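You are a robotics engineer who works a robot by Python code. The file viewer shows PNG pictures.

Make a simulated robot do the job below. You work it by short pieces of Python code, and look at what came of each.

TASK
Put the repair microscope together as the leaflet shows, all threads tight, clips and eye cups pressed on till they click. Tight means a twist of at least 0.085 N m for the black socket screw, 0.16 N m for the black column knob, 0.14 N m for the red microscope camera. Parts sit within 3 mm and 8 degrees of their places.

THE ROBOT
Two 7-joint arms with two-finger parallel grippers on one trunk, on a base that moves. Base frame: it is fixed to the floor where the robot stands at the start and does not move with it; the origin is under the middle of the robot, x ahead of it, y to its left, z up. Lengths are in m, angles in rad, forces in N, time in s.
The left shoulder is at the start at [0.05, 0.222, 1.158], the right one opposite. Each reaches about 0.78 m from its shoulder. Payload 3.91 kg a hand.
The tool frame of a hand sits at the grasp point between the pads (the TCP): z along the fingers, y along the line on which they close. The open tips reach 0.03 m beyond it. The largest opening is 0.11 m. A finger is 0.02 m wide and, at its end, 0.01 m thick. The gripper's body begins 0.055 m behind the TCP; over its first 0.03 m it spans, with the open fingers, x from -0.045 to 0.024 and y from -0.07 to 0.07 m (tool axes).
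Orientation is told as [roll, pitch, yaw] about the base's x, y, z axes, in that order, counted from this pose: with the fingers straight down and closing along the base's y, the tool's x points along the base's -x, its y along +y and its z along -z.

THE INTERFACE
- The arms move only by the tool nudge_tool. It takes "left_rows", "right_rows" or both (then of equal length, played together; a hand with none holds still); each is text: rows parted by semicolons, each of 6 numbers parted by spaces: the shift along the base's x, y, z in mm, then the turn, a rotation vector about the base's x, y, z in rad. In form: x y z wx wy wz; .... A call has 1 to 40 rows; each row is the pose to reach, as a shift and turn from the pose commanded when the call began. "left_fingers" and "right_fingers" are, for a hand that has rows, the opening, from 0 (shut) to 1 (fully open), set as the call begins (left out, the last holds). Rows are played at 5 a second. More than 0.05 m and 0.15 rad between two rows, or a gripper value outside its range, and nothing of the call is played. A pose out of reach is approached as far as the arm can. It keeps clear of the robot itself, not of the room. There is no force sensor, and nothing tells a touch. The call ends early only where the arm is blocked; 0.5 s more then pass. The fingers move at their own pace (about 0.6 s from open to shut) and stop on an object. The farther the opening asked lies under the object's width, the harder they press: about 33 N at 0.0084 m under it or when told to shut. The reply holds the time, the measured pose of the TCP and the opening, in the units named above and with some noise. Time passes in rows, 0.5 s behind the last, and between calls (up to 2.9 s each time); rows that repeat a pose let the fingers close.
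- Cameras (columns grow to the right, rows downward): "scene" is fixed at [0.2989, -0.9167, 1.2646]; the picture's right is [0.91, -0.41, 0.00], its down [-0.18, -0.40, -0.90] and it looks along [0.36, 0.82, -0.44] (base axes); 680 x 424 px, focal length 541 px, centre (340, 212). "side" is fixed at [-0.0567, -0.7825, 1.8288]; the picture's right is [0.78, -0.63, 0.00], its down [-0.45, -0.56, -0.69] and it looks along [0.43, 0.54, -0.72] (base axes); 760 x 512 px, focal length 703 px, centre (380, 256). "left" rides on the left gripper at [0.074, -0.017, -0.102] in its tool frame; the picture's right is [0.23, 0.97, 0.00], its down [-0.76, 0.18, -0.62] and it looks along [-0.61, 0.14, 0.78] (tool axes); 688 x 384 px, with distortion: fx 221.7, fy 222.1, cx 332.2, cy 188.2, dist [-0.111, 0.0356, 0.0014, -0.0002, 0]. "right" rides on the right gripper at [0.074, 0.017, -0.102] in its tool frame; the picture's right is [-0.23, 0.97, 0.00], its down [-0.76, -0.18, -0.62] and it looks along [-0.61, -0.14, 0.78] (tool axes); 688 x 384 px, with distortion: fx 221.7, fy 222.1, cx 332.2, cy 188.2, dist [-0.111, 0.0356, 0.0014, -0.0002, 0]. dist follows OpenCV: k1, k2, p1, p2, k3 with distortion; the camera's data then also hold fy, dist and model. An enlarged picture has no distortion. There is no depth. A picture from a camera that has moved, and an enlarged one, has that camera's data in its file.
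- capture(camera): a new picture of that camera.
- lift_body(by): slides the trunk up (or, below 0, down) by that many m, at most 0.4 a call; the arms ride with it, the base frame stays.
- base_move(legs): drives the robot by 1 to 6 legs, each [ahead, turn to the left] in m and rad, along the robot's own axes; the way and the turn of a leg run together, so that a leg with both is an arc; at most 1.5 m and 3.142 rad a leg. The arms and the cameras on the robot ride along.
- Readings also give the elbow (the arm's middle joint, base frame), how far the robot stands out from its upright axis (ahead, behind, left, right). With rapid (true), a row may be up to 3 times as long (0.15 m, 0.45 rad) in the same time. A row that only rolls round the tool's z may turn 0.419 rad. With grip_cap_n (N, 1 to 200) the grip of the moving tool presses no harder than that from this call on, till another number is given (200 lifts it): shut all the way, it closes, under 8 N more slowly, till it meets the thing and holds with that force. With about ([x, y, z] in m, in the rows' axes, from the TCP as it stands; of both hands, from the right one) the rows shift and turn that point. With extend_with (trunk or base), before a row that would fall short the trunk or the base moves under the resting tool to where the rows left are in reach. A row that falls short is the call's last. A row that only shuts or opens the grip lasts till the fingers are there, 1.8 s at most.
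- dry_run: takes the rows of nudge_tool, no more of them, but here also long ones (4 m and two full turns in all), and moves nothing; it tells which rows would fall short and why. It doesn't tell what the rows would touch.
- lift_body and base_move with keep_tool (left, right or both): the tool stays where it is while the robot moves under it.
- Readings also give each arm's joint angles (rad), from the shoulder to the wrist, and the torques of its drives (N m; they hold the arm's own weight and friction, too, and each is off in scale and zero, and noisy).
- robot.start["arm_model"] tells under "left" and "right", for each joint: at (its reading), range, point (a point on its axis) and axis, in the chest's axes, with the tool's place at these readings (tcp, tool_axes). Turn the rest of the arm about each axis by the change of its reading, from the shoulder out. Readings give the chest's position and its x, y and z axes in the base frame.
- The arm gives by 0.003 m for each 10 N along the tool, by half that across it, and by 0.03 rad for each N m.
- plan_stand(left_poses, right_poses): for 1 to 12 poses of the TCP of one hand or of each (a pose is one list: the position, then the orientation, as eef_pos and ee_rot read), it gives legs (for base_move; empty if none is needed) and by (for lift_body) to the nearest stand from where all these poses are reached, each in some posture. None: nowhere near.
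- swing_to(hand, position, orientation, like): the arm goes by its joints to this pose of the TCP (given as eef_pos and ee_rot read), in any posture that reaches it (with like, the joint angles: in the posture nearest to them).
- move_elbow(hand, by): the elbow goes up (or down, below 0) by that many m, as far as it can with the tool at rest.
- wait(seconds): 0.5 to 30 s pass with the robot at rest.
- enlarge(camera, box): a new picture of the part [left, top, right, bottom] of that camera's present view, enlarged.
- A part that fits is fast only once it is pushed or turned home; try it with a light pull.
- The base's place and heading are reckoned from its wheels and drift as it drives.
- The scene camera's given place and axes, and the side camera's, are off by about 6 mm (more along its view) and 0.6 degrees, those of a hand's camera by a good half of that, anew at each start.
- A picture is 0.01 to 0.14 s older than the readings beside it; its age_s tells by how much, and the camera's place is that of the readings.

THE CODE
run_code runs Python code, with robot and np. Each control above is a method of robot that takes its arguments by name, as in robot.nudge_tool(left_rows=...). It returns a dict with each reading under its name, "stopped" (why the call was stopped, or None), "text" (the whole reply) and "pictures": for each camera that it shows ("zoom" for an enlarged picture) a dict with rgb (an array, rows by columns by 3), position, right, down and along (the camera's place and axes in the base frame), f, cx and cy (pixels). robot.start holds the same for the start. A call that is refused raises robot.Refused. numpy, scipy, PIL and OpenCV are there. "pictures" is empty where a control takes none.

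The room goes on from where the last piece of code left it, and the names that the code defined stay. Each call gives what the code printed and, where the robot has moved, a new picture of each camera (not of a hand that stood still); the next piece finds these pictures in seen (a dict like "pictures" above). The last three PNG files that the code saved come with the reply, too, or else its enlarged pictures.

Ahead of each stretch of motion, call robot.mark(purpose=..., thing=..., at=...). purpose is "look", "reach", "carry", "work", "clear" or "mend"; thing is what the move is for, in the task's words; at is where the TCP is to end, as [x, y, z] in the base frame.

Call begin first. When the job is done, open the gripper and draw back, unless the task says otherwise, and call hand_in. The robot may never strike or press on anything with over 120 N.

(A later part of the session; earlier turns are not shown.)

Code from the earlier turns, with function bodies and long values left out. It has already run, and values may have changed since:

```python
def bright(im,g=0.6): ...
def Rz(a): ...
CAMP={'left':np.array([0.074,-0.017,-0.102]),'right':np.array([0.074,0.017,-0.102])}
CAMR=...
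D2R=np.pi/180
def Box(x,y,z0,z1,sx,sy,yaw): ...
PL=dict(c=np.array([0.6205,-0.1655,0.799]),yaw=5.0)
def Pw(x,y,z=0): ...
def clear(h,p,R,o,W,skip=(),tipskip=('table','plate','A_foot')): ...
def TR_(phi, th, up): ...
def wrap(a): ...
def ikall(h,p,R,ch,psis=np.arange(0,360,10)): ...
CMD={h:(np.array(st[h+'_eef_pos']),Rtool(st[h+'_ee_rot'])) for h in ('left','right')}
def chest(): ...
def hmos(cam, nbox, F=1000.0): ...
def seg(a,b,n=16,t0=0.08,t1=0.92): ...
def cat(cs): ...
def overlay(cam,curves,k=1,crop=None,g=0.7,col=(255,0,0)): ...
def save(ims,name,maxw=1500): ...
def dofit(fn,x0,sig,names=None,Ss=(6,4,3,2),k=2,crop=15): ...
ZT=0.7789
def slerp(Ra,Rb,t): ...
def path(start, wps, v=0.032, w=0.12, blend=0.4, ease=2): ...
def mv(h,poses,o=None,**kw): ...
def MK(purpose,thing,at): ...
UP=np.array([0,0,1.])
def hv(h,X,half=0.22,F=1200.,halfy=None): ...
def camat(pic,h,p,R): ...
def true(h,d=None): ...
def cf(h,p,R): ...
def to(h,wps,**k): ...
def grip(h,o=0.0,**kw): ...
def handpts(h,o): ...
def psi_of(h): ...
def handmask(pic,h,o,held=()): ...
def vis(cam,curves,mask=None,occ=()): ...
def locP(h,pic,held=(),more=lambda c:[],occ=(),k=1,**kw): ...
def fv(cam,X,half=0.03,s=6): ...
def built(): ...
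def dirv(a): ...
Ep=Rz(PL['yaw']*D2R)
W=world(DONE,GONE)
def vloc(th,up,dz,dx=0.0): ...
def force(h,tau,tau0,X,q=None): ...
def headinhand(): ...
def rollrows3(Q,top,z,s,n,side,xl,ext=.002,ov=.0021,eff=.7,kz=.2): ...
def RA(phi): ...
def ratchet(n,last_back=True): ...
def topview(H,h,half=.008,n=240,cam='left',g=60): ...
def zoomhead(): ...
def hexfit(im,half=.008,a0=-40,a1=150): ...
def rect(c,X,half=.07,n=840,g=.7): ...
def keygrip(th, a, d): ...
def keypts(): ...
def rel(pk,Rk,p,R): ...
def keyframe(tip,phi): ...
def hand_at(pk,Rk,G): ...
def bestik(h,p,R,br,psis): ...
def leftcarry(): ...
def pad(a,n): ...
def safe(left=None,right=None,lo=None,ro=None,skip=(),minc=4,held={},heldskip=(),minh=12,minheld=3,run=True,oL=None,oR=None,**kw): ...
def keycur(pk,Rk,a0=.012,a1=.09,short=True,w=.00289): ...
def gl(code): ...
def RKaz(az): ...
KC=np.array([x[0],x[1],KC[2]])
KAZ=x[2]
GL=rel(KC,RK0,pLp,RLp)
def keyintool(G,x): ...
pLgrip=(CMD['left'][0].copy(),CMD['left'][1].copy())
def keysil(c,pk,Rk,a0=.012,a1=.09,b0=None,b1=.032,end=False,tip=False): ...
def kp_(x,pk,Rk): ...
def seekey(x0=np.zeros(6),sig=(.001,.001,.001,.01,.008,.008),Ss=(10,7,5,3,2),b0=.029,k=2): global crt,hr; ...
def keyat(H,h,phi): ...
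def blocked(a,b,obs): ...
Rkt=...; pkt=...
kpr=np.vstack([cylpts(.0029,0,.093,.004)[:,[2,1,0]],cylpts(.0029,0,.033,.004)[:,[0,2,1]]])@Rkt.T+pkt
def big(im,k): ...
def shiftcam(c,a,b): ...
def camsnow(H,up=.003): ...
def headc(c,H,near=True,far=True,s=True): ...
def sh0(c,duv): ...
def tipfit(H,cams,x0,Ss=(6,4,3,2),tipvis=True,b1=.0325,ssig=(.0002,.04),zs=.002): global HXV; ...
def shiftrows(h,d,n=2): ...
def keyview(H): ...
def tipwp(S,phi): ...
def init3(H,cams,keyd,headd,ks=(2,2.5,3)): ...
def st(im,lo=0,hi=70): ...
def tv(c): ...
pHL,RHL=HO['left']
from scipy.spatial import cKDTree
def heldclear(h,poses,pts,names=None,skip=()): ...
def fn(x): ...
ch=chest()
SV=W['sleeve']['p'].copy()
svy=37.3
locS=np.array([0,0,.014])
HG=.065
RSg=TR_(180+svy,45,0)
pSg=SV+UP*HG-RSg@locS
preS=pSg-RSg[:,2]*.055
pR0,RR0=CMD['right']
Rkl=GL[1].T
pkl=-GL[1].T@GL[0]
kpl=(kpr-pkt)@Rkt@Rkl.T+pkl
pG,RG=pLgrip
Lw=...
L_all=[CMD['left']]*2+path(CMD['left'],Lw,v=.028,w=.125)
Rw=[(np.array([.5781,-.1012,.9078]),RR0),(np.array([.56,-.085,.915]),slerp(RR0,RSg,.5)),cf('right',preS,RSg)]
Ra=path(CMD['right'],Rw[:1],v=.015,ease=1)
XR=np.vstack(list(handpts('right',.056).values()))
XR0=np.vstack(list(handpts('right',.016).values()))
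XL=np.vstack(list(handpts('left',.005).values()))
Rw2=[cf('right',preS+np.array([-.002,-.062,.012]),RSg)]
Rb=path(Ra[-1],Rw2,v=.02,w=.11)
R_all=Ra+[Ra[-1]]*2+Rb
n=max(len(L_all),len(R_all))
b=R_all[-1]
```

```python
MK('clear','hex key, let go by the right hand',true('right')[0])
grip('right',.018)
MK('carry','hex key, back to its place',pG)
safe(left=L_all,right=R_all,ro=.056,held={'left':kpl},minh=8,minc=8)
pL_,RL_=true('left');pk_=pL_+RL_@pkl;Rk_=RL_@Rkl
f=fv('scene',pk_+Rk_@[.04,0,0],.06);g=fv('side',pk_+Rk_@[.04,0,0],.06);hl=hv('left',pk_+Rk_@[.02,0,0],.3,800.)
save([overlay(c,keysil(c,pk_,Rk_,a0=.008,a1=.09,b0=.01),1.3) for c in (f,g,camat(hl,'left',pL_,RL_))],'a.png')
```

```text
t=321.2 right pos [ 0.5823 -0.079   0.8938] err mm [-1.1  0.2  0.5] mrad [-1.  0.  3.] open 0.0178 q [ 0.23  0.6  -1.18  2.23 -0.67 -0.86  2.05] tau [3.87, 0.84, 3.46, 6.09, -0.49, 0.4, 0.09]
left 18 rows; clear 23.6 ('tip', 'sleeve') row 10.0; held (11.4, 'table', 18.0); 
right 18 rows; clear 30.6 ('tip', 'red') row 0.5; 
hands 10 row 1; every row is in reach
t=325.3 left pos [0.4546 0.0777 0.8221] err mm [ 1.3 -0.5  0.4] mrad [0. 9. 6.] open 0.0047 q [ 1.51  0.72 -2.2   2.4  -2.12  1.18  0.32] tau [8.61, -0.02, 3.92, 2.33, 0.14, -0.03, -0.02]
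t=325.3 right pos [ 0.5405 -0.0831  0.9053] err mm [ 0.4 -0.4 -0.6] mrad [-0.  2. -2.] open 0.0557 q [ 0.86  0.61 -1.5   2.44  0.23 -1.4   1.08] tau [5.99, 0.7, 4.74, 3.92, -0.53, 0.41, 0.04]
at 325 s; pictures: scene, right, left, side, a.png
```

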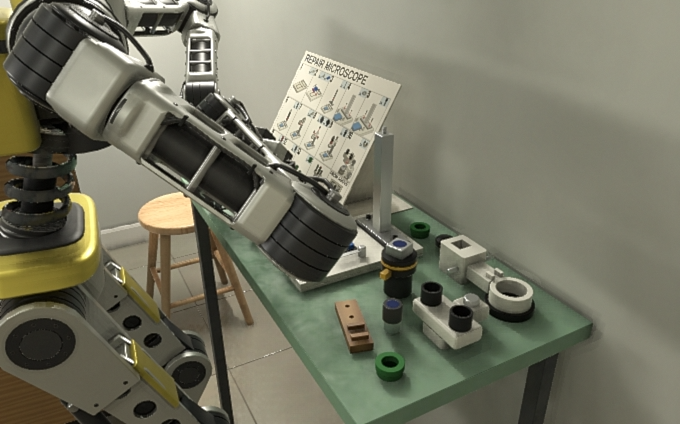

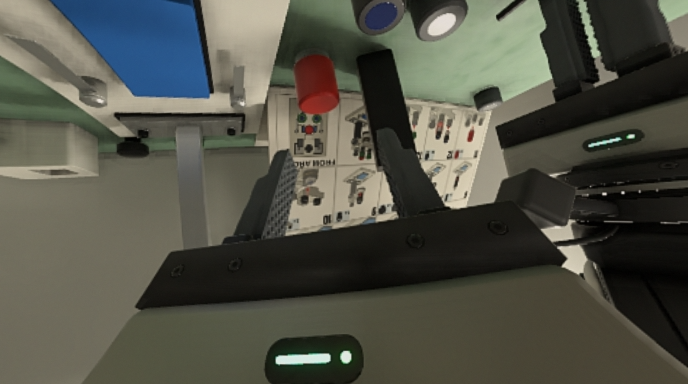

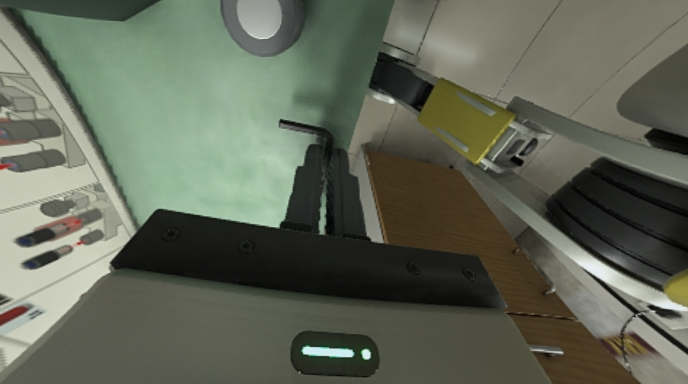

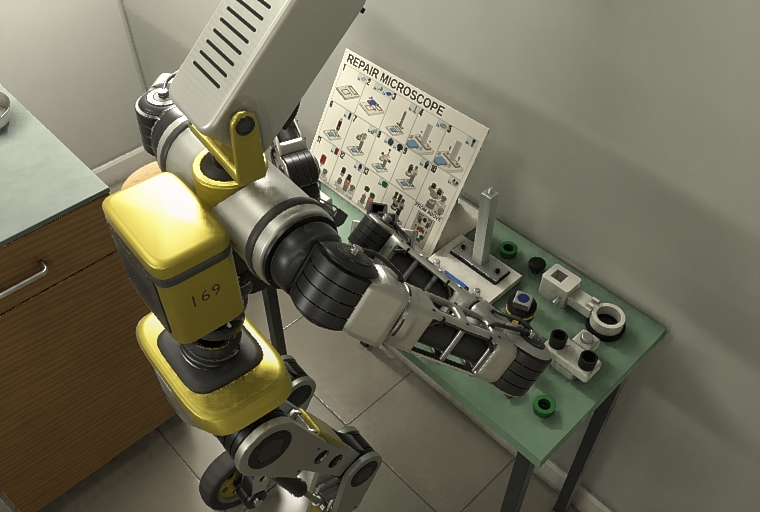

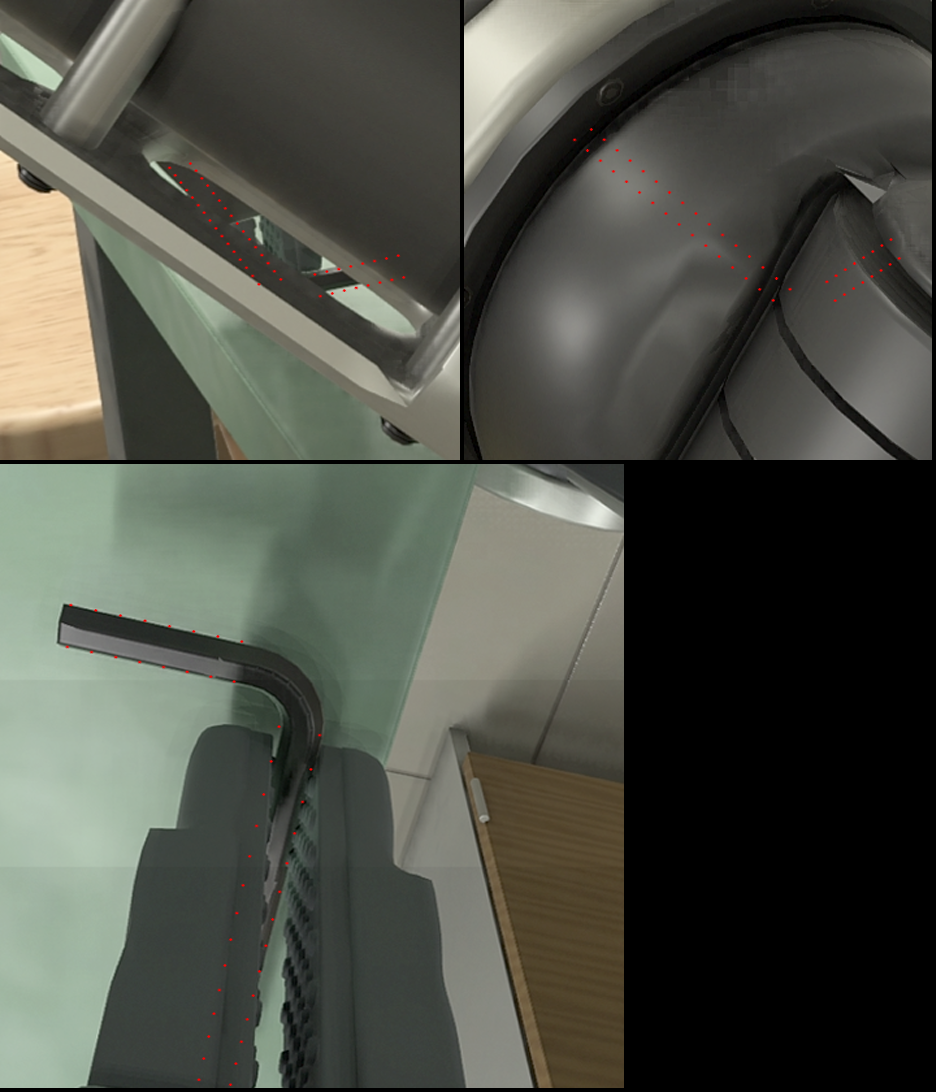

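```python
pdn=pG+np.array([.002,0,.0005])
MK('carry','hex key, set down at its place',pdn)
mv('left',path(CMD['left'],[(pdn,RG)],v=.008,ease=1))
MK('clear','hex key',pdn)
grip('left',.018)
hl=hv('left',pdn+[0,0,-.028],.3,800.);save([big(bright(hl['rgb']),1.5)],'a.png')
B=built();print(W['leaf'],W['kB'],W['kA'])
W2={k:v for k,v in W.items() if k not in('sleeve','armblk','armring','armbar','armpins','kA','kB')}
for k in ('sleeve','armblk','armbar','armring'): W2['A_'+k]=B[k]
def knobpose(side,th,beta,up,depth):
    # hand pose for a knob whose inner face centre is at the pin; beta: where the wrist lies (0 front, 90 above)
    Rp=TR_(180,th,up);loc=vloc(th,up,0,0)
    inward=-side*Ep[:,1];wdir=-np.cos(beta*D2R)*Ep[:,0]+np.sin(beta*D2R)*UP
    M=np.array([-wdir,np.cross(-inward,-wdir),-inward]).T   # table frame -> placed frame
    return M@Rp,M
def knobloc(th,up,hc_=.003,dx=0.):
    # centre of the knob's inner face in the tool frame
    Rp=TR_(180,th,up);corner=np.array([(-1 if up else 1)*.010,0,.030])
    return corner+Rp.T@np.array([dx,0,-hc_])
for up in (0,1):
  for th in (35,45,55,65):
    out=[]
    for beta in (0,15,30,45,60,75):
        R,M=knobpose(1,th,beta,up,0);loc=knobloc(th,up,.004,.002)
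        cs=[clear('left',Pw(.055,Y,.1445)-R@loc,R,.05,W2) for Y in (.026,.05)];c=min(cs)
        k=bestik('left',Pw(.055,.03,.1445)-R@loc,R,1,np.arange(-40,41,10))
        out.append((beta,float(c[0]),c[1],c[2],(round(float(k[0]),2),k[1]) if k else None))
    print(up,th,out)
```

```text
t=326.2 left pos [0.4547 0.0769 0.8098] err mm [ 1.4 -1.3 -0.4] mrad [0. 9. 6.] open 0.0047 q [ 1.48  0.72 -2.21  2.38 -2.15  1.16  0.32] tau [8.02, -0.54, 4.05, 2.22, -0.03, -0.04, 0.14]
t=326.8 left pos [0.4544 0.077  0.8099] err mm [ 1.1 -1.2 -0.3] mrad [-5. -2.  5.] open 0.0177 q [ 1.48  0.72 -2.22  2.38 -2.17  1.17  0.33] tau [8.3, -0.15, 3.77, 2.55, 0.04, 0.04, 0.07]
{'k': 'box', 'p': array([0.6968, 0.1198, 0.9066]), 'R': array([[ 0.8621, -0.0809,  0.5003],
       [ 0.0682,  0.9967,  0.0436],
       [-0.5022, -0.0035,  0.8647]]), 'h': array([0.003, 0.201, 0.147])} {'k': 'cyl', 'p': array([0.578 , 0.2349, 0.791 ]), 'R': array([[1., 0., 0.],
       [0., 1., 0.],
       [0., 0., 1.]]), 'h': array([0.018 , 0.0121])} {'k': 'cyl', 'p': array([0.5067, 0.008 , 0.791 ]), 'R': array([[1., 0., 0.],
       [0., 1., 0.],
       [0., 0., 1.]]), 'h': array([0.018 , 0.0121])}
0 35 [(0, 6.3, 'tip', 'A_armblk', (0.57, 4)), (15, 6.3, 'tip', 'A_armblk', (0.43, 5)), (30, 6.3, 'tip', 'A_armblk', (0.32, 5)), (45, 6.3, 'tip', 'A_armblk', (0.51, 5)), (60, 6.3, 'tip', 'A_armblk', (0.58, 4)), (75, 6.3, 'tip', 'A_armblk', (0.68, 4))]
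0 45 [(0, 6.3, 'tip', 'A_armblk', (0.52, 4)), (15, 6.3, 'tip', 'A_armblk', (0.22, 5)), (30, 6.3, 'tip', 'A_armblk', None), (45, 6.3, 'tip', 'A_armblk', (0.25, 5)), (60, 6.3, 'tip', 'A_armblk', (0.53, 4)), (75, 6.3, 'tip', 'A_armblk', (0.66, 4))]
0 55 [(0, 6.3, 'tip', 'A_armblk', (0.51, 4)), (15, 6.3, 'tip', 'A_armblk', (0.11, 5)), (30, 6.3, 'tip', 'A_armblk', None), (45, 6.3, 'tip', 'A_armblk', (0.15, 5)), (60, 6.3, 'tip', 'A_armblk', (0.52, 4)), (75, 6.3, 'tip', 'A_armblk', (0.67, 4))]
0 65 [(0, 6.2, 'tip', 'A_armblk', (0.53, 4)), (15, 6.2, 'tip', 'A_armblk', (0.24, 5)), (30, 6.2, 'tip', 'A_armblk', None), (45, 6.2, 'tip', 'A_armblk', (0.28, 5)), (60, 6.2, 'tip', 'A_armblk', (0.55, 4)), (75, 6.2, 'tip', 'A_armblk', (0.71, 4))]
1 35 [(0, 6.3, 'tip', 'A_armblk', (0.5, 7)), (15, 6.3, 'tip', 'A_armblk', (0.43, 5)), (30, 6.3, 'tip', 'A_armblk', (0.32, 5)), (45, 6.3, 'tip', 'A_armblk', (0.51, 5)), (60, 6.3, 'tip', 'A_armblk', (0.58, 4)), (75, 6.3, 'tip', 'A_armblk', (0.56, 7))]
1 45 [(0, 6.3, 'tip', 'A_armblk', (0.41, 7)), (15, 6.3, 'tip', 'A_armblk', (0.22, 5)), (30, 6.3, 'tip', 'A_armblk', None), (45, 6.3, 'tip', 'A_armblk', (0.25, 5)), (60, 6.3, 'tip', 'A_armblk', (0.46, 7)), (75, 6.3, 'tip', 'A_armblk', (0.4, 7))]
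1 55 [(0, 6.3, 'tip', 'A_armblk', (0.42, 7)), (15, 6.3, 'tip', 'A_armblk', (0.09, 5)), (30, 6.3, 'tip', 'A_armblk', None), (45, 6.3, 'tip', 'A_armblk', (0.12, 5)), (60, 6.3, 'tip', 'A_armblk', (0.34, 3)), (75, 6.3, 'tip', 'A_armblk', (0.29, 7))]
1 65 [(0, 6.2, 'tip', 'A_armblk', (0.33, 7)), (15, 6.2, 'tip', 'A_armblk', (0.24, 5)), (30, 6.2, 'tip', 'A_armblk', None), (45, 6.2, 'tip', 'A_armblk', (0.28, 5)), (60, 6.2, 'tip', 'A_armblk', (0.36, 7)), (75, 6.2, 'tip', 'A_armblk', (0.21, 7))]
at 327 s; pictures: scene, left, side, a.png
```

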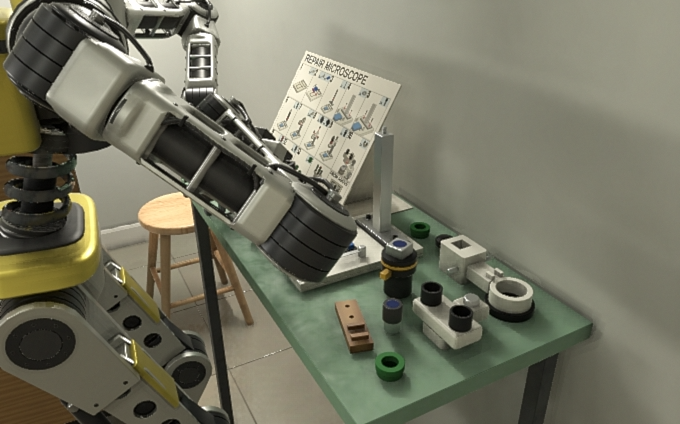

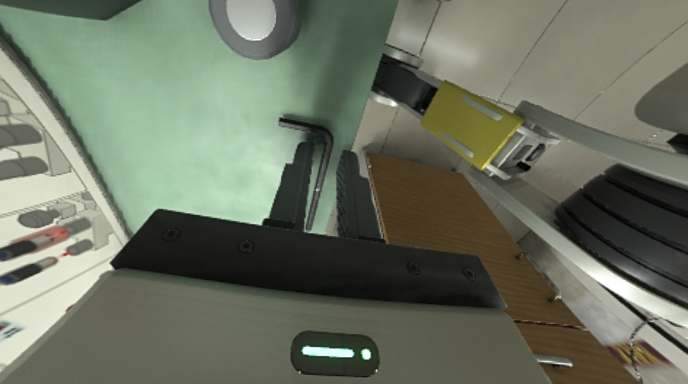

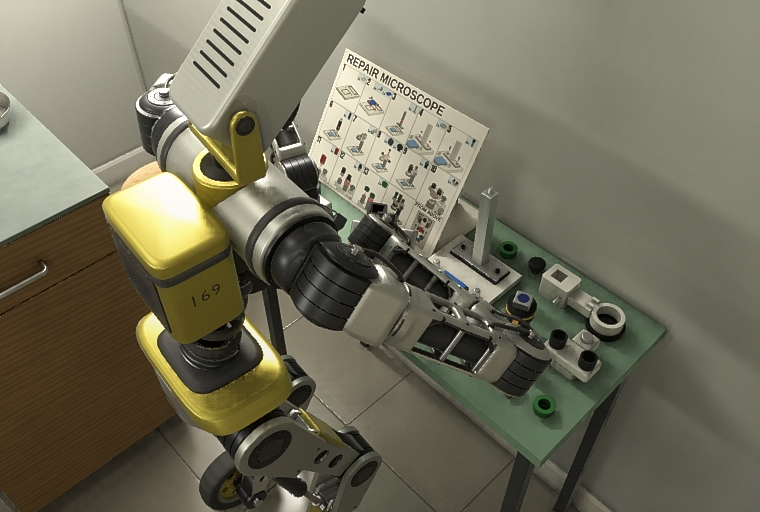

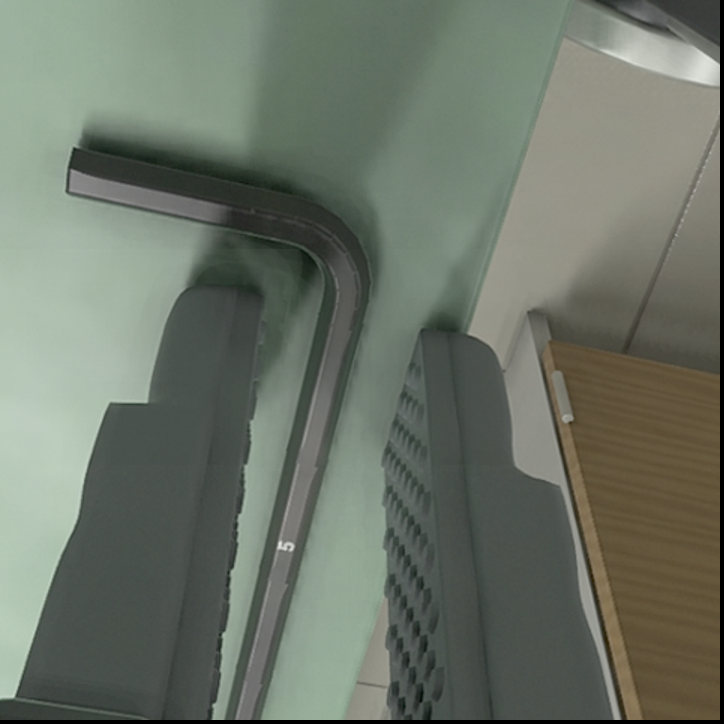

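```python
W['key']=Box(*(KC[:2]+dirv(KAZ)[:2]*.045+dirv(KAZ-90)[:2]*.015),ZT,ZT+.005,.096,.036,KAZ)
ch=chest()
for up in (0,1):
  for th in (35,45,55):
    out=[]
    for beta in (0,30,45,60,75,90):
        R,M=knobpose(1,th,beta,up,0);loc=knobloc(th,up,.004,.002)
        cs=[clear('left',Pw(.055,Y,.1445)-R@loc,R,.05,W2,('A_armblk',)) for Y in (.026,.05)];c=min(cs)
        k=bestik('left',Pw(.055,.03,.1445)-R@loc,R,1,np.arange(-40,41,10))
        out.append((beta,float(c[0]),c[1],c[2],np.round(k[3][4:],1).tolist() if k else None))
    print(up,th,out)
kB=W['kB']['p'].copy();kB[2]=ZT
for up in (0,1):
  for th in (45,55):
    out=[]
    for phi in range(120,300,20):
        R=TR_(phi,th,up);loc=knobloc(th,up,.004,.002);c=clear('left',kB-R@loc,R,.055,W,('kB',))
        k=bestik('left',kB-R@loc,R,1,np.arange(-40,41,10))
        out.append((phi,float(c[0]),c[2],(round(float(k[0]),2),k[1],np.round(k[3][4:],1).tolist()) if k else None))
    print(up,th,out)
```

```text
0 35 [(0, 15.5, 'tip', 'A_sleeve', [2.2, 0.4, 0.2]), (30, 14.8, 'tip', 'A_armbar', [-2.5, 0.6, -1.1]), (45, 13.6, 'tip', 'A_armbar', [-2.4, 0.8, -0.9]), (60, 13.5, 'tip', 'A_armbar', [-2.2, 0.9, -0.8]), (75, 13.5, 'tip', 'A_armbar', [-1.9, 1.0, -0.7]), (90, 12.2, 'body', 'leaf', [-1.6, 1.0, -0.6])]
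0 45 [(0, 15.5, 'tip', 'A_sleeve', [2.3, 0.6, 0.0]), (30, 14.8, 'tip', 'A_armbar', None), (45, 13.6, 'tip', 'A_armbar', [-2.6, 1.0, -0.7]), (60, 13.5, 'tip', 'A_armbar', [-2.3, 1.0, -0.5]), (75, 13.5, 'tip', 'A_armbar', [-2.1, 1.2, -0.5]), (90, 13.5, 'tip', 'A_armbar', [-1.7, 1.2, -0.5])]
0 55 [(0, 15.5, 'tip', 'A_sleeve', [2.3, 0.7, -0.4]), (30, 14.7, 'tip', 'A_armbar', None), (45, 13.5, 'tip', 'A_armbar', [-2.7, 1.0, 0.1]), (60, 13.5, 'tip', 'A_armbar', [-2.3, 1.0, -0.1]), (75, 13.5, 'tip', 'A_armbar', [-2.1, 1.3, -0.3]), (90, 13.5, 'tip', 'A_armbar', [-1.5, 1.0, -0.4])]
1 35 [(0, 15.5, 'tip', 'A_sleeve', [2.1, 0.7, -2.5]), (30, 14.8, 'tip', 'A_armbar', [-2.5, 0.6, 2.1]), (45, 13.6, 'tip', 'A_armbar', [-2.4, 0.8, 2.2]), (60, 13.5, 'tip', 'A_armbar', [-2.2, 0.9, 2.3]), (75, 13.5, 'tip', 'A_armbar', [-1.9, 1.0, 2.4]), (90, 12.2, 'body', 'leaf', [-1.0, 0.5, 2.3])]
1 45 [(0, 15.5, 'tip', 'A_sleeve', [2.3, 1.1, -2.6]), (30, 14.8, 'tip', 'A_armbar', None), (45, 13.6, 'tip', 'A_armbar', [-2.6, 1.0, 2.4]), (60, 13.5, 'tip', 'A_armbar', [-2.3, 1.1, 2.5]), (75, 13.5, 'tip', 'A_armbar', [-2.1, 1.2, 2.6]), (90, 13.5, 'tip', 'A_armbar', [-1.0, 0.5, 2.5])]
1 55 [(0, 15.5, 'tip', 'A_sleeve', [2.4, 0.6, 2.6]), (30, 14.7, 'tip', 'A_armbar', None), (45, 13.5, 'tip', 'A_armbar', [-2.8, 0.9, -2.7]), (60, 13.5, 'tip', 'A_armbar', [-2.4, 0.5, -2.5]), (75, 13.5, 'tip', 'A_armbar', [-2.2, 1.4, 2.7]), (90, 13.5, 'tip', 'A_armbar', [-1.0, 0.6, 2.6])]
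0 45 [(120, 0.9, 'leaf', (0.66, 4, [-1.0, 0.6, 1.8])), (140, 6.5, 'leaf', None), (160, 13.9, 'leaf', None), (180, 23.0, 'table', None), (200, 18.2, 'leaf', None), (220, 9.5, 'leaf', (0.03, 5, [-2.8, 1.6, -0.6])), (240, 3.8, 'leaf', (0.27, 3, [-2.5, 1.7, -0.4])), (260, -1.6, 'leaf', (0.29, 6, [-2.2, 1.7, -0.2])), (280, -2.9, 'leaf', (0.3, 6, [-1.9, 1.7, -0.1]))]
0 55 [(120, 0.9, 'leaf', (0.76, 4, [-0.5, 0.6, 1.3])), (140, 8.2, 'leaf', None), (160, 10.0, 'table', (0.37, 4, [2.2, 0.5, -1.0])), (180, 10.7, 'table', (0.26, 4, [2.6, 0.9, -1.2])), (200, 10.2, 'table', (0.17, 5, [2.7, 1.3, -1.5])), (220, 4.7, 'key', (0.27, 5, [2.6, 1.6, -1.6])), (240, 3.8, 'leaf', (0.16, 3, [-2.5, 1.8, -0.2])), (260, -1.6, 'leaf', (0.21, 6, [-2.1, 1.8, -0.1])), (280, -3.0, 'leaf', (0.24, 3, [-1.8, 1.8, -0.0]))]
1 45 [(120, 0.9, 'leaf', (0.66, 4, [-1.0, 0.6, -1.4])), (140, 6.5, 'leaf', None), (160, 13.9, 'leaf', None), (180, 23.0, 'table', None), (200, 18.2, 'leaf', None), (220, 9.5, 'leaf', (0.03, 5, [-2.8, 1.6, 2.5])), (240, 3.8, 'leaf', (0.26, 7, [-2.5, 1.7, 2.7])), (260, -1.6, 'leaf', (0.17, 7, [-2.3, 1.8, 2.8])), (280, -2.9, 'leaf', (0.05, 6, [-2.1, 2.0, 2.9]))]
1 55 [(120, 0.9, 'leaf', (0.76, 4, [-0.5, 0.6, -1.9])), (140, 8.2, 'leaf', None), (160, 17.1, 'leaf', (0.37, 4, [2.2, 0.5, 2.1])), (180, 18.9, 'table', (0.26, 4, [2.6, 0.9, 1.9])), (200, 18.9, 'table', (0.17, 5, [2.7, 1.3, 1.7])), (220, 12.3, 'leaf', (0.27, 5, [2.6, 1.6, 1.5])), (240, 3.8, 'leaf', (0.1, 6, [-2.6, 1.9, 2.8])), (260, -1.6, 'leaf', (0.05, 7, [-2.2, 1.9, 3.0])), (280, -2.8, 'leaf', None)]
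at 327 s; pictures: none, as the robot has not moved
```

```python
for th in (20,25,30,35,40):
    out=[];up=0
    for beta in (30,45,60,75):
        R,M=knobpose(1,th,beta,up,0);loc=knobloc(th,up,.004,.002)
        c=min(clear('left',Pw(.055,Y,.1445)-R@loc,R,.05,{'leaf':W['leaf']}) for Y in (.026,.05))
        k=[np.round(a[3][4:],1).tolist() for a in ikall('left',Pw(.055,.03,.1445)-R@loc,R,ch,[-20,0]) if a[3][5]>0 and a[3][0]>-.3]
        out.append((beta,float(c[0]),c[1],k))
    print('place',th,out)
    out=[]
    for phi in range(120,280,20):
        R=TR_(phi,th,up);c=clear('left',kB-R@loc,R,.055,W,('kB',))
        k=[np.round(a[3][3:],1).tolist() for a in ikall('left',kB-R@loc,R,ch,[-20,0]) if a[3][5]>0 and a[3][0]>-.3]
        out.append((phi,float(c[0]),c[2],k))
    print('pick',th,out)
print(psi_of('left'),psi_of('right'))
```

```text
place 20 [(30, 33.5, 'body', [[-1.6, 0.3, -1.7], [1.3, 0.0, 1.9]]), (45, 27.6, 'body', [[-1.6, 0.4, -1.4], [-1.1, 0.1, -1.7]]), (60, 20.5, 'body', [[-1.5, 0.5, -1.3], [-1.0, 0.2, -1.5]]), (75, 9.0, 'body', [[-1.3, 0.6, -1.1], [-0.9, 0.3, -1.4]])]
pick 20 [(120, -2.6, 'leaf', [[2.0, -1.9, 1.1, 2.6], [2.0, -1.7, 0.8, 2.7]]), (140, -0.0, 'leaf', []), (160, 6.6, 'leaf', [[2.1, -2.2, 1.1, -2.8], [2.1, -2.2, 0.9, -2.5]]), (180, 16.4, 'leaf', [[2.2, -2.4, 1.2, -2.3], [2.2, -2.4, 1.0, -2.1]]), (200, 10.7, 'leaf', [[2.2, -2.5, 1.4, -1.9], [2.2, -2.4, 1.2, -1.7]]), (220, 2.5, 'leaf', [[2.2, -2.5, 1.5, -1.5], [2.2, -2.4, 1.3, -1.3]]), (240, -2.0, 'leaf', [[2.1, -2.5, 1.7, -1.2], [2.1, -2.3, 1.5, -1.0]]), (260, -2.2, 'leaf', [[2.0, -2.4, 1.8, -0.9], [2.0, -2.2, 1.6, -0.7]])]
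place 25 [(30, 37.4, 'tip', [[-2.2, 0.3, -1.1]]), (45, 29.6, 'tip', [[-2.0, 0.4, -1.1], [-2.3, 0.2, -0.5]]), (60, 22.8, 'tip', [[-1.8, 0.5, -1.0], [-1.6, 0.2, -0.9]]), (75, 14.7, 'body', [[-1.5, 0.6, -0.9], [-1.2, 0.3, -1.0]])]
pick 25 [(120, -1.6, 'leaf', [[2.0, -1.8, 1.0, 2.5], [2.0, -1.6, 0.7, 2.5]]), (140, 1.2, 'leaf', [[2.1, -2.0, 0.9, 3.0]]), (160, 7.9, 'leaf', [[2.2, -2.3, 1.0, -2.7], [2.2, -2.3, 0.7, -2.5]]), (180, 17.8, 'leaf', [[2.2, -2.5, 1.1, -2.3], [2.2, -2.5, 0.9, -2.0]]), (200, 12.1, 'leaf', [[2.2, -2.6, 1.3, -1.9], [2.2, -2.6, 1.2, -1.6]]), (220, 3.8, 'leaf', [[2.2, -2.7, 1.6, -1.5], [2.2, -2.5, 1.4, -1.2]]), (240, -0.8, 'leaf', [[2.1, -2.6, 1.7, -1.2], [2.1, -2.4, 1.6, -0.9]]), (260, -1.6, 'leaf', [[2.0, -2.5, 1.9, -0.9], [2.0, -2.3, 1.7, -0.6]])]
place 30 [(30, 37.5, 'tip', [[-2.6, 0.4, -0.8]]), (45, 30.1, 'tip', [[-2.3, 0.5, -0.8], [-2.6, 0.3, -0.2]]), (60, 23.6, 'tip', [[-2.0, 0.6, -0.8], [-2.0, 0.3, -0.5]]), (75, 18.4, 'tip', [[-1.7, 0.7, -0.7], [-1.5, 0.4, -0.7]])]
pick 30 [(120, -0.5, 'leaf', [[2.0, -1.7, 0.9, 2.4], [2.0, -1.5, 0.6, 2.4]]), (140, 2.5, 'leaf', []), (160, 9.3, 'leaf', [[2.2, -2.5, 0.6, -2.4]]), (180, 19.3, 'leaf', [[2.3, -2.7, 1.0, -2.2], [2.3, -2.7, 0.9, -1.8]]), (200, 13.5, 'leaf', [[2.3, -2.8, 1.3, -1.8], [2.3, -2.8, 1.2, -1.5]]), (220, 5.1, 'leaf', [[2.2, -2.8, 1.6, -1.5], [2.2, -2.7, 1.5, -1.2]]), (240, 0.3, 'leaf', [[2.1, -2.7, 1.8, -1.1], [2.1, -2.5, 1.7, -0.9]]), (260, -1.6, 'leaf', [[2.0, -2.6, 1.9, -0.8], [2.0, -2.4, 1.8, -0.6]])]
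place 35 [(30, 37.8, 'tip', [[-2.8, 0.5, -0.6]]), (45, 30.2, 'tip', [[-2.4, 0.6, -0.6], [-2.7, 0.4, -0.1]]), (60, 24.0, 'tip', [[-2.1, 0.7, -0.6], [-2.2, 0.4, -0.3]]), (75, 19.1, 'tip', [[-1.8, 0.8, -0.6], [-1.6, 0.5, -0.5]])]
pick 35 [(120, 0.6, 'leaf', [[1.9, -1.5, 0.8, 2.3], [1.9, -1.3, 0.5, 2.2]]), (140, 3.8, 'leaf', []), (160, 10.8, 'leaf', [[2.2, -2.7, 0.5, -2.2]]), (180, 20.8, 'leaf', [[2.3, -2.8, 1.0, -2.1]]), (200, 15.0, 'leaf', []), (220, 6.5, 'leaf', [[2.2, -2.8, 1.5, -1.1]]), (240, 1.5, 'leaf', [[2.1, -2.6, 1.7, -0.8]]), (260, -1.6, 'leaf', [[2.0, -2.4, 1.9, -0.6]])]
place 40 [(30, 38.3, 'tip', []), (45, 30.4, 'tip', [[-2.6, 0.7, -0.5], [-2.7, 0.6, -0.0]]), (60, 24.2, 'tip', [[-2.2, 0.8, -0.5], [-2.2, 0.6, -0.2]]), (75, 19.6, 'tip', [[-1.9, 0.9, -0.5], [-1.8, 0.6, -0.4]])]
pick 40 [(120, 0.9, 'leaf', [[1.9, -1.0, 0.5, 1.9]]), (140, 5.1, 'leaf', []), (160, 12.4, 'leaf', []), (180, 22.4, 'leaf', []), (200, 16.6, 'leaf', []), (220, 8.0, 'leaf', []), (240, 2.7, 'leaf', [[2.1, -2.7, 1.8, -0.8]]), (260, -1.6, 'leaf', [[2.0, -2.5, 1.9, -0.6]])]
28 -4
at 327 s; pictures: none, as the robot has not moved
```

```python
def boxedges(c,cen,R,sx,sy,z0,z1,n=10,vert=(.08,.92),top=True,bot=True,inner=False):
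    # silhouette edges of a box (and inner edges if asked)
    cp=R.T@(c['position']-cen);K=lambda a,b,z:cen+R@[a*sx/2,b*sy/2,z];o=[]
    vx={s:(cp[0]*s>sx/2) for s in(1,-1)};vy={s:(cp[1]*s>sy/2) for s in(1,-1)};vt=cp[2]>z1;vb=cp[2]<z0
    ok=lambda a,b:(a!=b) or (inner and a and b)
    for a in(1,-1):
        for b in(1,-1):
            if vert and ok(vx[a],vy[b]): o.append(seg(K(a,b,z0),K(a,b,z1),n+6,*vert))
    for z,v,use in((z1,vt,top),(z0,vb,bot)):
        if not use: continue
        for a in(1,-1):
            if ok(vx[a],v): o.append(seg(K(a,-1,z),K(a,1,z),n,.12,.88))
            if ok(vy[a],v): o.append(seg(K(-1,a,z),K(1,a,z),n,.12,.88))
    return o
pic=hmos('right',(-1.15,-.9,.75,.1),700.)
occ=[W[k] for k in('A_mat','A_clipL','A_clipR','A_bladeL','A_bladeR','A_foot','A_column','red')]
colE=lambda c:boxedges(c,Pw(.08,0,0),Ep,.024,.024,.0083,.186,top=False,bot=False)
im=locP('right',pic,more=colE,occ=occ,holes=False)
c=camat(pic,'right',*true('right'));m=handmask(pic,'right',.056)
cu=vis(c,boxedges(c,SV,Rz(svy*D2R),.036,.036,0,.1104,top=False),m)
def fn(x):
    R=Rz(x[2]);return [(c,((cu[0]-SV)@R.T+SV+[x[0],x[1],0],cu[1]@R.T))]
x,im2=dofit(fn,[0,0,0],[.002,.002,.02],'dx dy dyaw',k=1)
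save(im+im2,'a.png')
```

```text
right offset mm [-0.21  1.11 -1.31] mrad [0.6 0.9 0.7] (readings [ 0.3  0.7 -1.   0.5  0.7 -1.3] ) {'inl': 0.87, 'rms': 0.47} 
{'inl': 0.76, 'rms': 0.53} dx=0.0003 dy=0.0000 dyaw=0.0456
at 327 s; pictures: a.png
```

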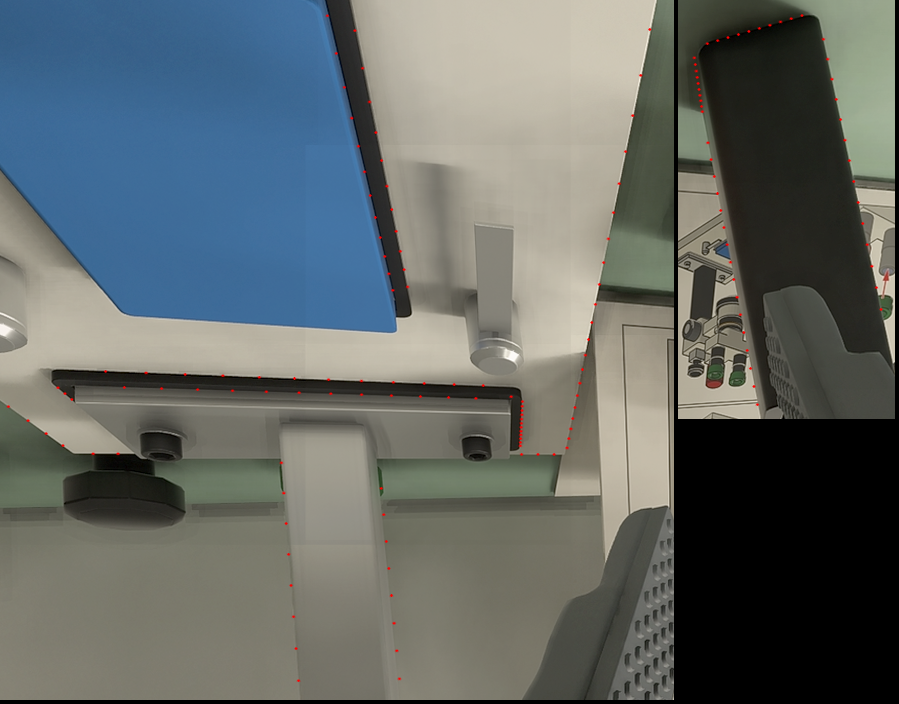

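```python
svy=38.5;RSg=TR_(180+svy,45,0);pSg=SV+UP*HG-RSg@locS
THK=30;locKB=knobloc(THK,0,.004,.002);RKB=TR_(183,THK,0);pKB=kB-RKB@locKB;preKB=pKB-RKB[:,2]*.05
p0,R0L=CMD['left']
L_all=path(CMD['left'],[(p0+[.004,0,.035],R0L),(np.array([.50,.15,.875]),slerp(R0L,RKB,.45)),cf('left',preKB,RKB)],v=.028,w=.13)
Rb=to('right',[(pSg-RSg[:,2]*.062,RSg),(pSg,RSg)],v=.02,w=.1,blend=.3)
R_all=[CMD['right']]*(len(L_all)+1-len(Rb))+Rb
print(len(L_all),len(Rb),locKB)
Wk=W.pop('key')
MK('reach','black sleeve',pSg)
safe(left=L_all,right=R_all,minc=5,minh=25)
W['key']=Wk
pic=hmos('right',(-.5,-.9,.4,.1),900.);c=camat(pic,'right',*true('right'))
save([overlay(c,boxedges(c,SV,Rz(svy*D2R),.036,.036,0,.1104),1)],'a.png')
```

```text
17 9 [0.0103 0.     0.0345]
left 18 rows; clear 25.9 ('tip', 'kB') row 17.0; 
right 18 rows; clear 8.8 ('tip', 'sleeve') row 14.0; 
hands 37 row 1; left hand would fall short: row 9, 10, 11 (row 9: joint 4 at its end (1 is at the shoulder); short by 0.006 m and 0.07 rad; another posture of the arm reaches the last pose; with extend_with the robot looks for a place from which the rows are in reach)
NOT RUN
at 327 s; pictures: scene, side, a.png
```

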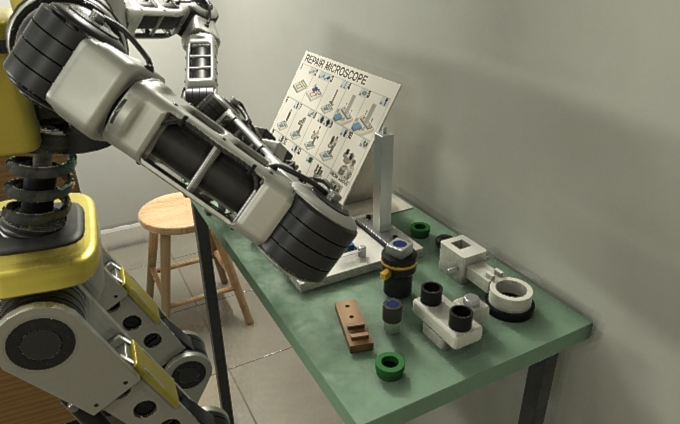

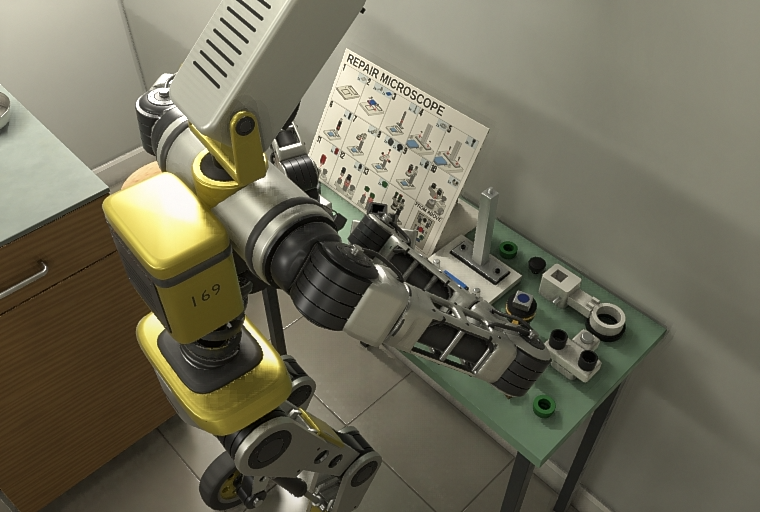

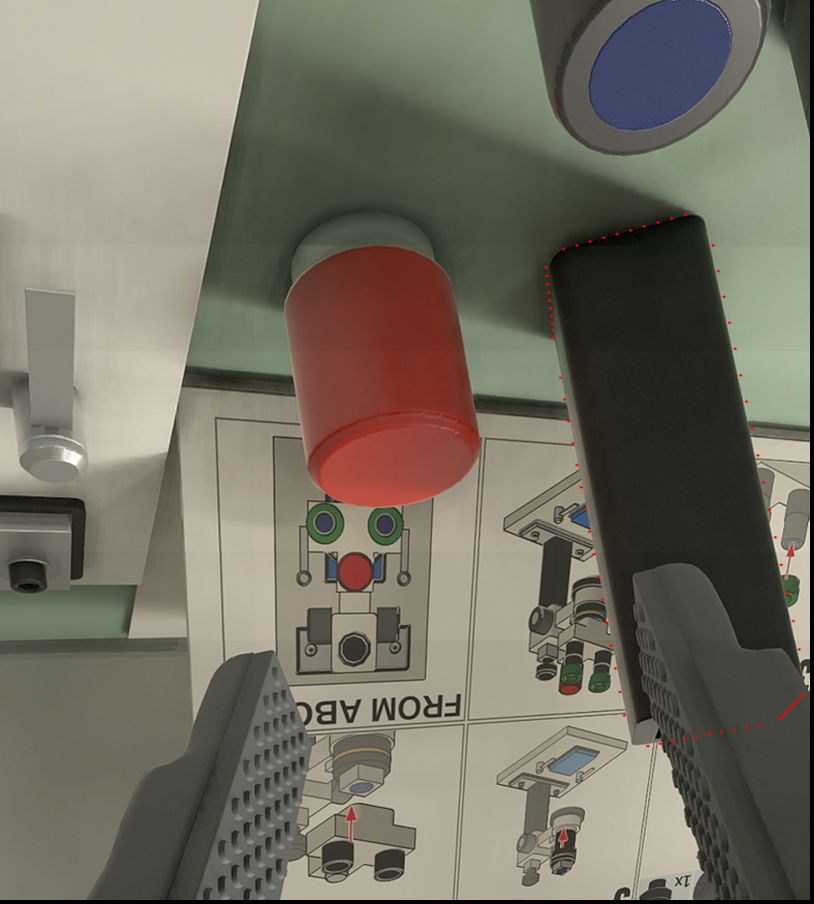

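```python
L_all=path(CMD['left'],[(p0+[.006,0,.03],R0L),(np.array([.525,.145,.86]),TR_(232,10,0)),cf('left',preKB,RKB)],v=.028,w=.13)
R_all=[CMD['right']]*(len(L_all)+1-len(Rb))+Rb
Wk=W.pop('key')
ok=safe(left=L_all,right=R_all,minc=5,minh=25)
W['key']=Wk
if ok:
    pic=hmos('right',(-.5,-.9,.4,.1),900.);c=camat(pic,'right',*true('right'))
    save([overlay(c,boxedges(c,SV,Rz(svy*D2R),.036,.036,0,.1104),1)],'a.png')
```

```text
left 18 rows; clear 25.9 ('tip', 'kB') row 17.0; 
right 18 rows; clear 8.8 ('tip', 'sleeve') row 14.0; 
hands 37 row 1; every row is in reach
t=330.7 left pos [0.5448 0.2339 0.8585] err mm [0.1 0.1 0.6] mrad [6. 3. 5.] open 0.0177 q [ 1.57  1.49 -2.22  2.44 -2.65  1.   -1.78] tau [4.09, -1.77, 4.35, 2.1, -0.45, 0.08, 0.14]
t=330.7 right pos [0.5748 0.0039 0.8547] err mm [-0.9 -0.  -0.4] mrad [ 5. -1. -3.] open 0.0557 q [ 0.83  0.31 -1.53  2.05  0.18 -1.29  1.06] tau [7.29, -1.59, 5.2, 4.65, -0.52, 0.41, 0.08]
at 331 s; pictures: scene, right, left, side, a.png
```

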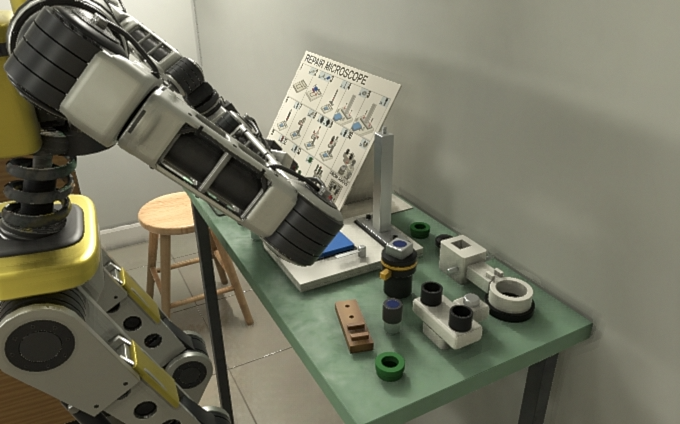

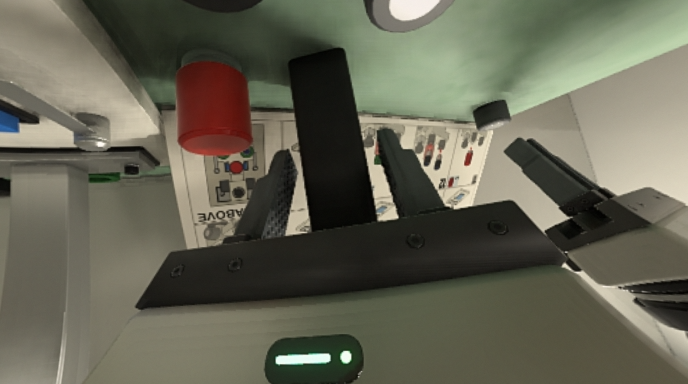

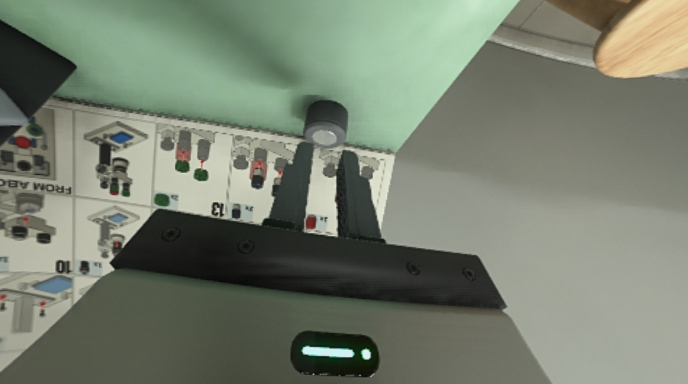

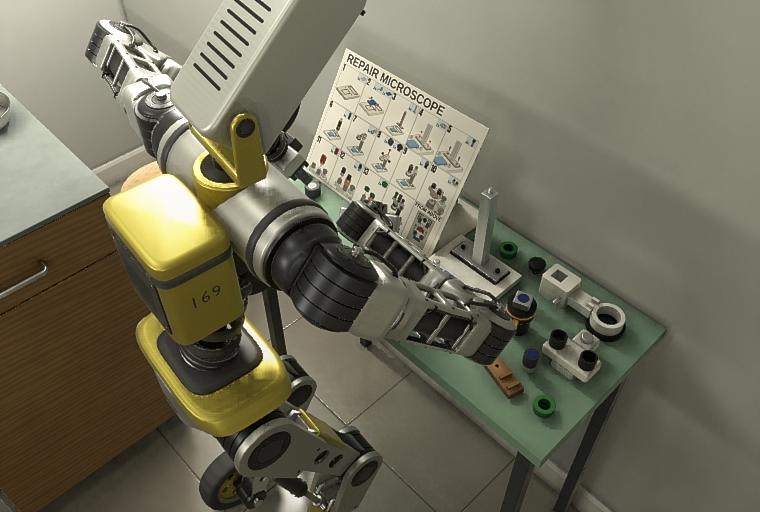

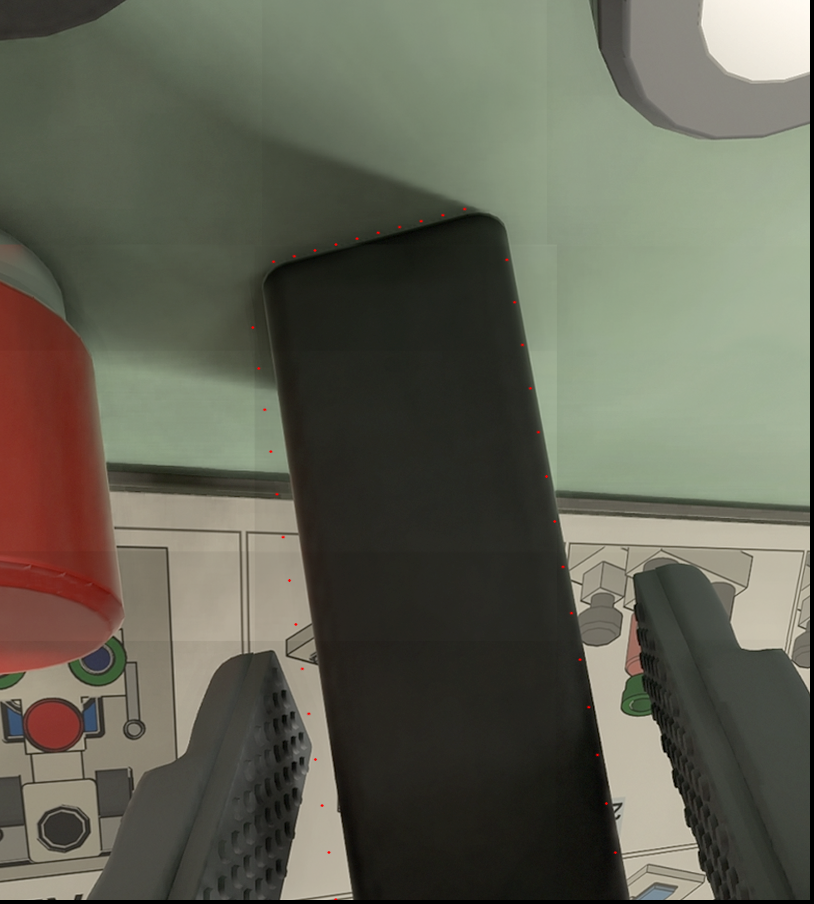

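```python
def rboxsil(c,cen,R,sx,sy,rc,z0,z1,n=14):
    cp=R.T@(c['position']-cen);C=np.array([[a*(sx/2-rc),b*(sy/2-rc)] for a in(1,-1) for b in(1,-1)]);d=C-cp[:2];L=np.linalg.norm(d,axis=1)
    a0=np.arctan2(-cp[1],-cp[0]);an=wrap(np.arctan2(d[:,1],d[:,0])-a0);o=[]
    for sg in(1,-1):
        t=an+sg*np.arcsin(rc/L);i=np.argmax(sg*t);th=t[i]+a0;P=C[i]+sg*rc*np.array([-np.sin(th),np.cos(th)])
        o.append(seg(cen+R@[P[0],P[1],z0],cen+R@[P[0],P[1],z1],n,0,1))
    return o
def slvcur(c,b,R,w,rc=.003,z1=.075):
    return rboxsil(c,b,R,w,w,rc,.003,z1)+[seg(b+R@[-w/2,-w/2,0],b+R@[-w/2,w/2,0],12,.15,.85)]
def fn(x):
    R=Rz(svy*D2R+x[2]);return [(c,cat(slvcur(c,SV+Rz(svy*D2R)@[x[0],x[1],0],R,x[3])))]
x,im=dofit(fn,[0,.001,0,.035],[.001,.002,.03,.002],'dx dy dyaw w',k=1,Ss=(10,6,4,2));save(im,'a.png')
```

```text
{'inl': 0.9, 'rms': 0.35} dx=0.0006 dy=0.0009 dyaw=-0.0070 w=0.0354
at 331 s; pictures: a.png
```

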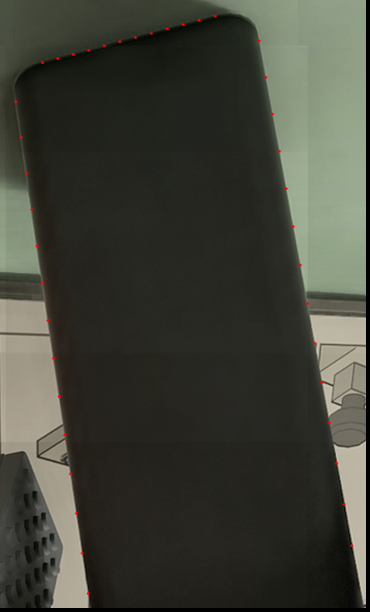

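```python
p,R=CMD['right'];p2=p+Rz(svy*D2R)@[.0003,.0007,0]
mv('right',[(p2,R)],0.0,grip_cap_n=18)
pic=hmos('right',(-.5,-.9,.4,.1),1100.);c=camat(pic,'right',*true('right'))
x,im=dofit(fn,[0.0006,.0008,0,.0354],[.001,.002,.03,.0004],'dx dy dyaw w',k=1,Ss=(10,6,4,2));save(im,'a.png')
p_,R_=true('right');Rs_=Rz(svy*D2R+x[2]);bS=R_.T@(SV+Rz(svy*D2R)@[x[0],x[1],0]-p_);RsT=R_.T@Rs_;print(bS,RsT,bS+RsT@[0,0,HG])
```

```text
t=332.2 right pos [0.5756 0.0059 0.8542] err mm [ 0.1  1.2 -0.9] mrad [-3.  1. -2.] open 0.0358 q [ 0.84  0.31 -1.53  2.05  0.18 -1.3   1.06] tau [7.24, -1.27, 5.22, 4.36, -0.51, 0.36, 0.1]
{'inl': 0.85, 'rms': 0.32} dx=0.0003 dy=0.0009 dyaw=-0.0070 w=0.0355
[0.046  0.0002 0.0599] [[-0.7071 -0.005  -0.7071]
 [-0.007   1.      0.    ]
 [ 0.7071  0.005  -0.7071]] [0.     0.0002 0.014 ]
at 332 s; pictures: scene, right, side, a.png
```

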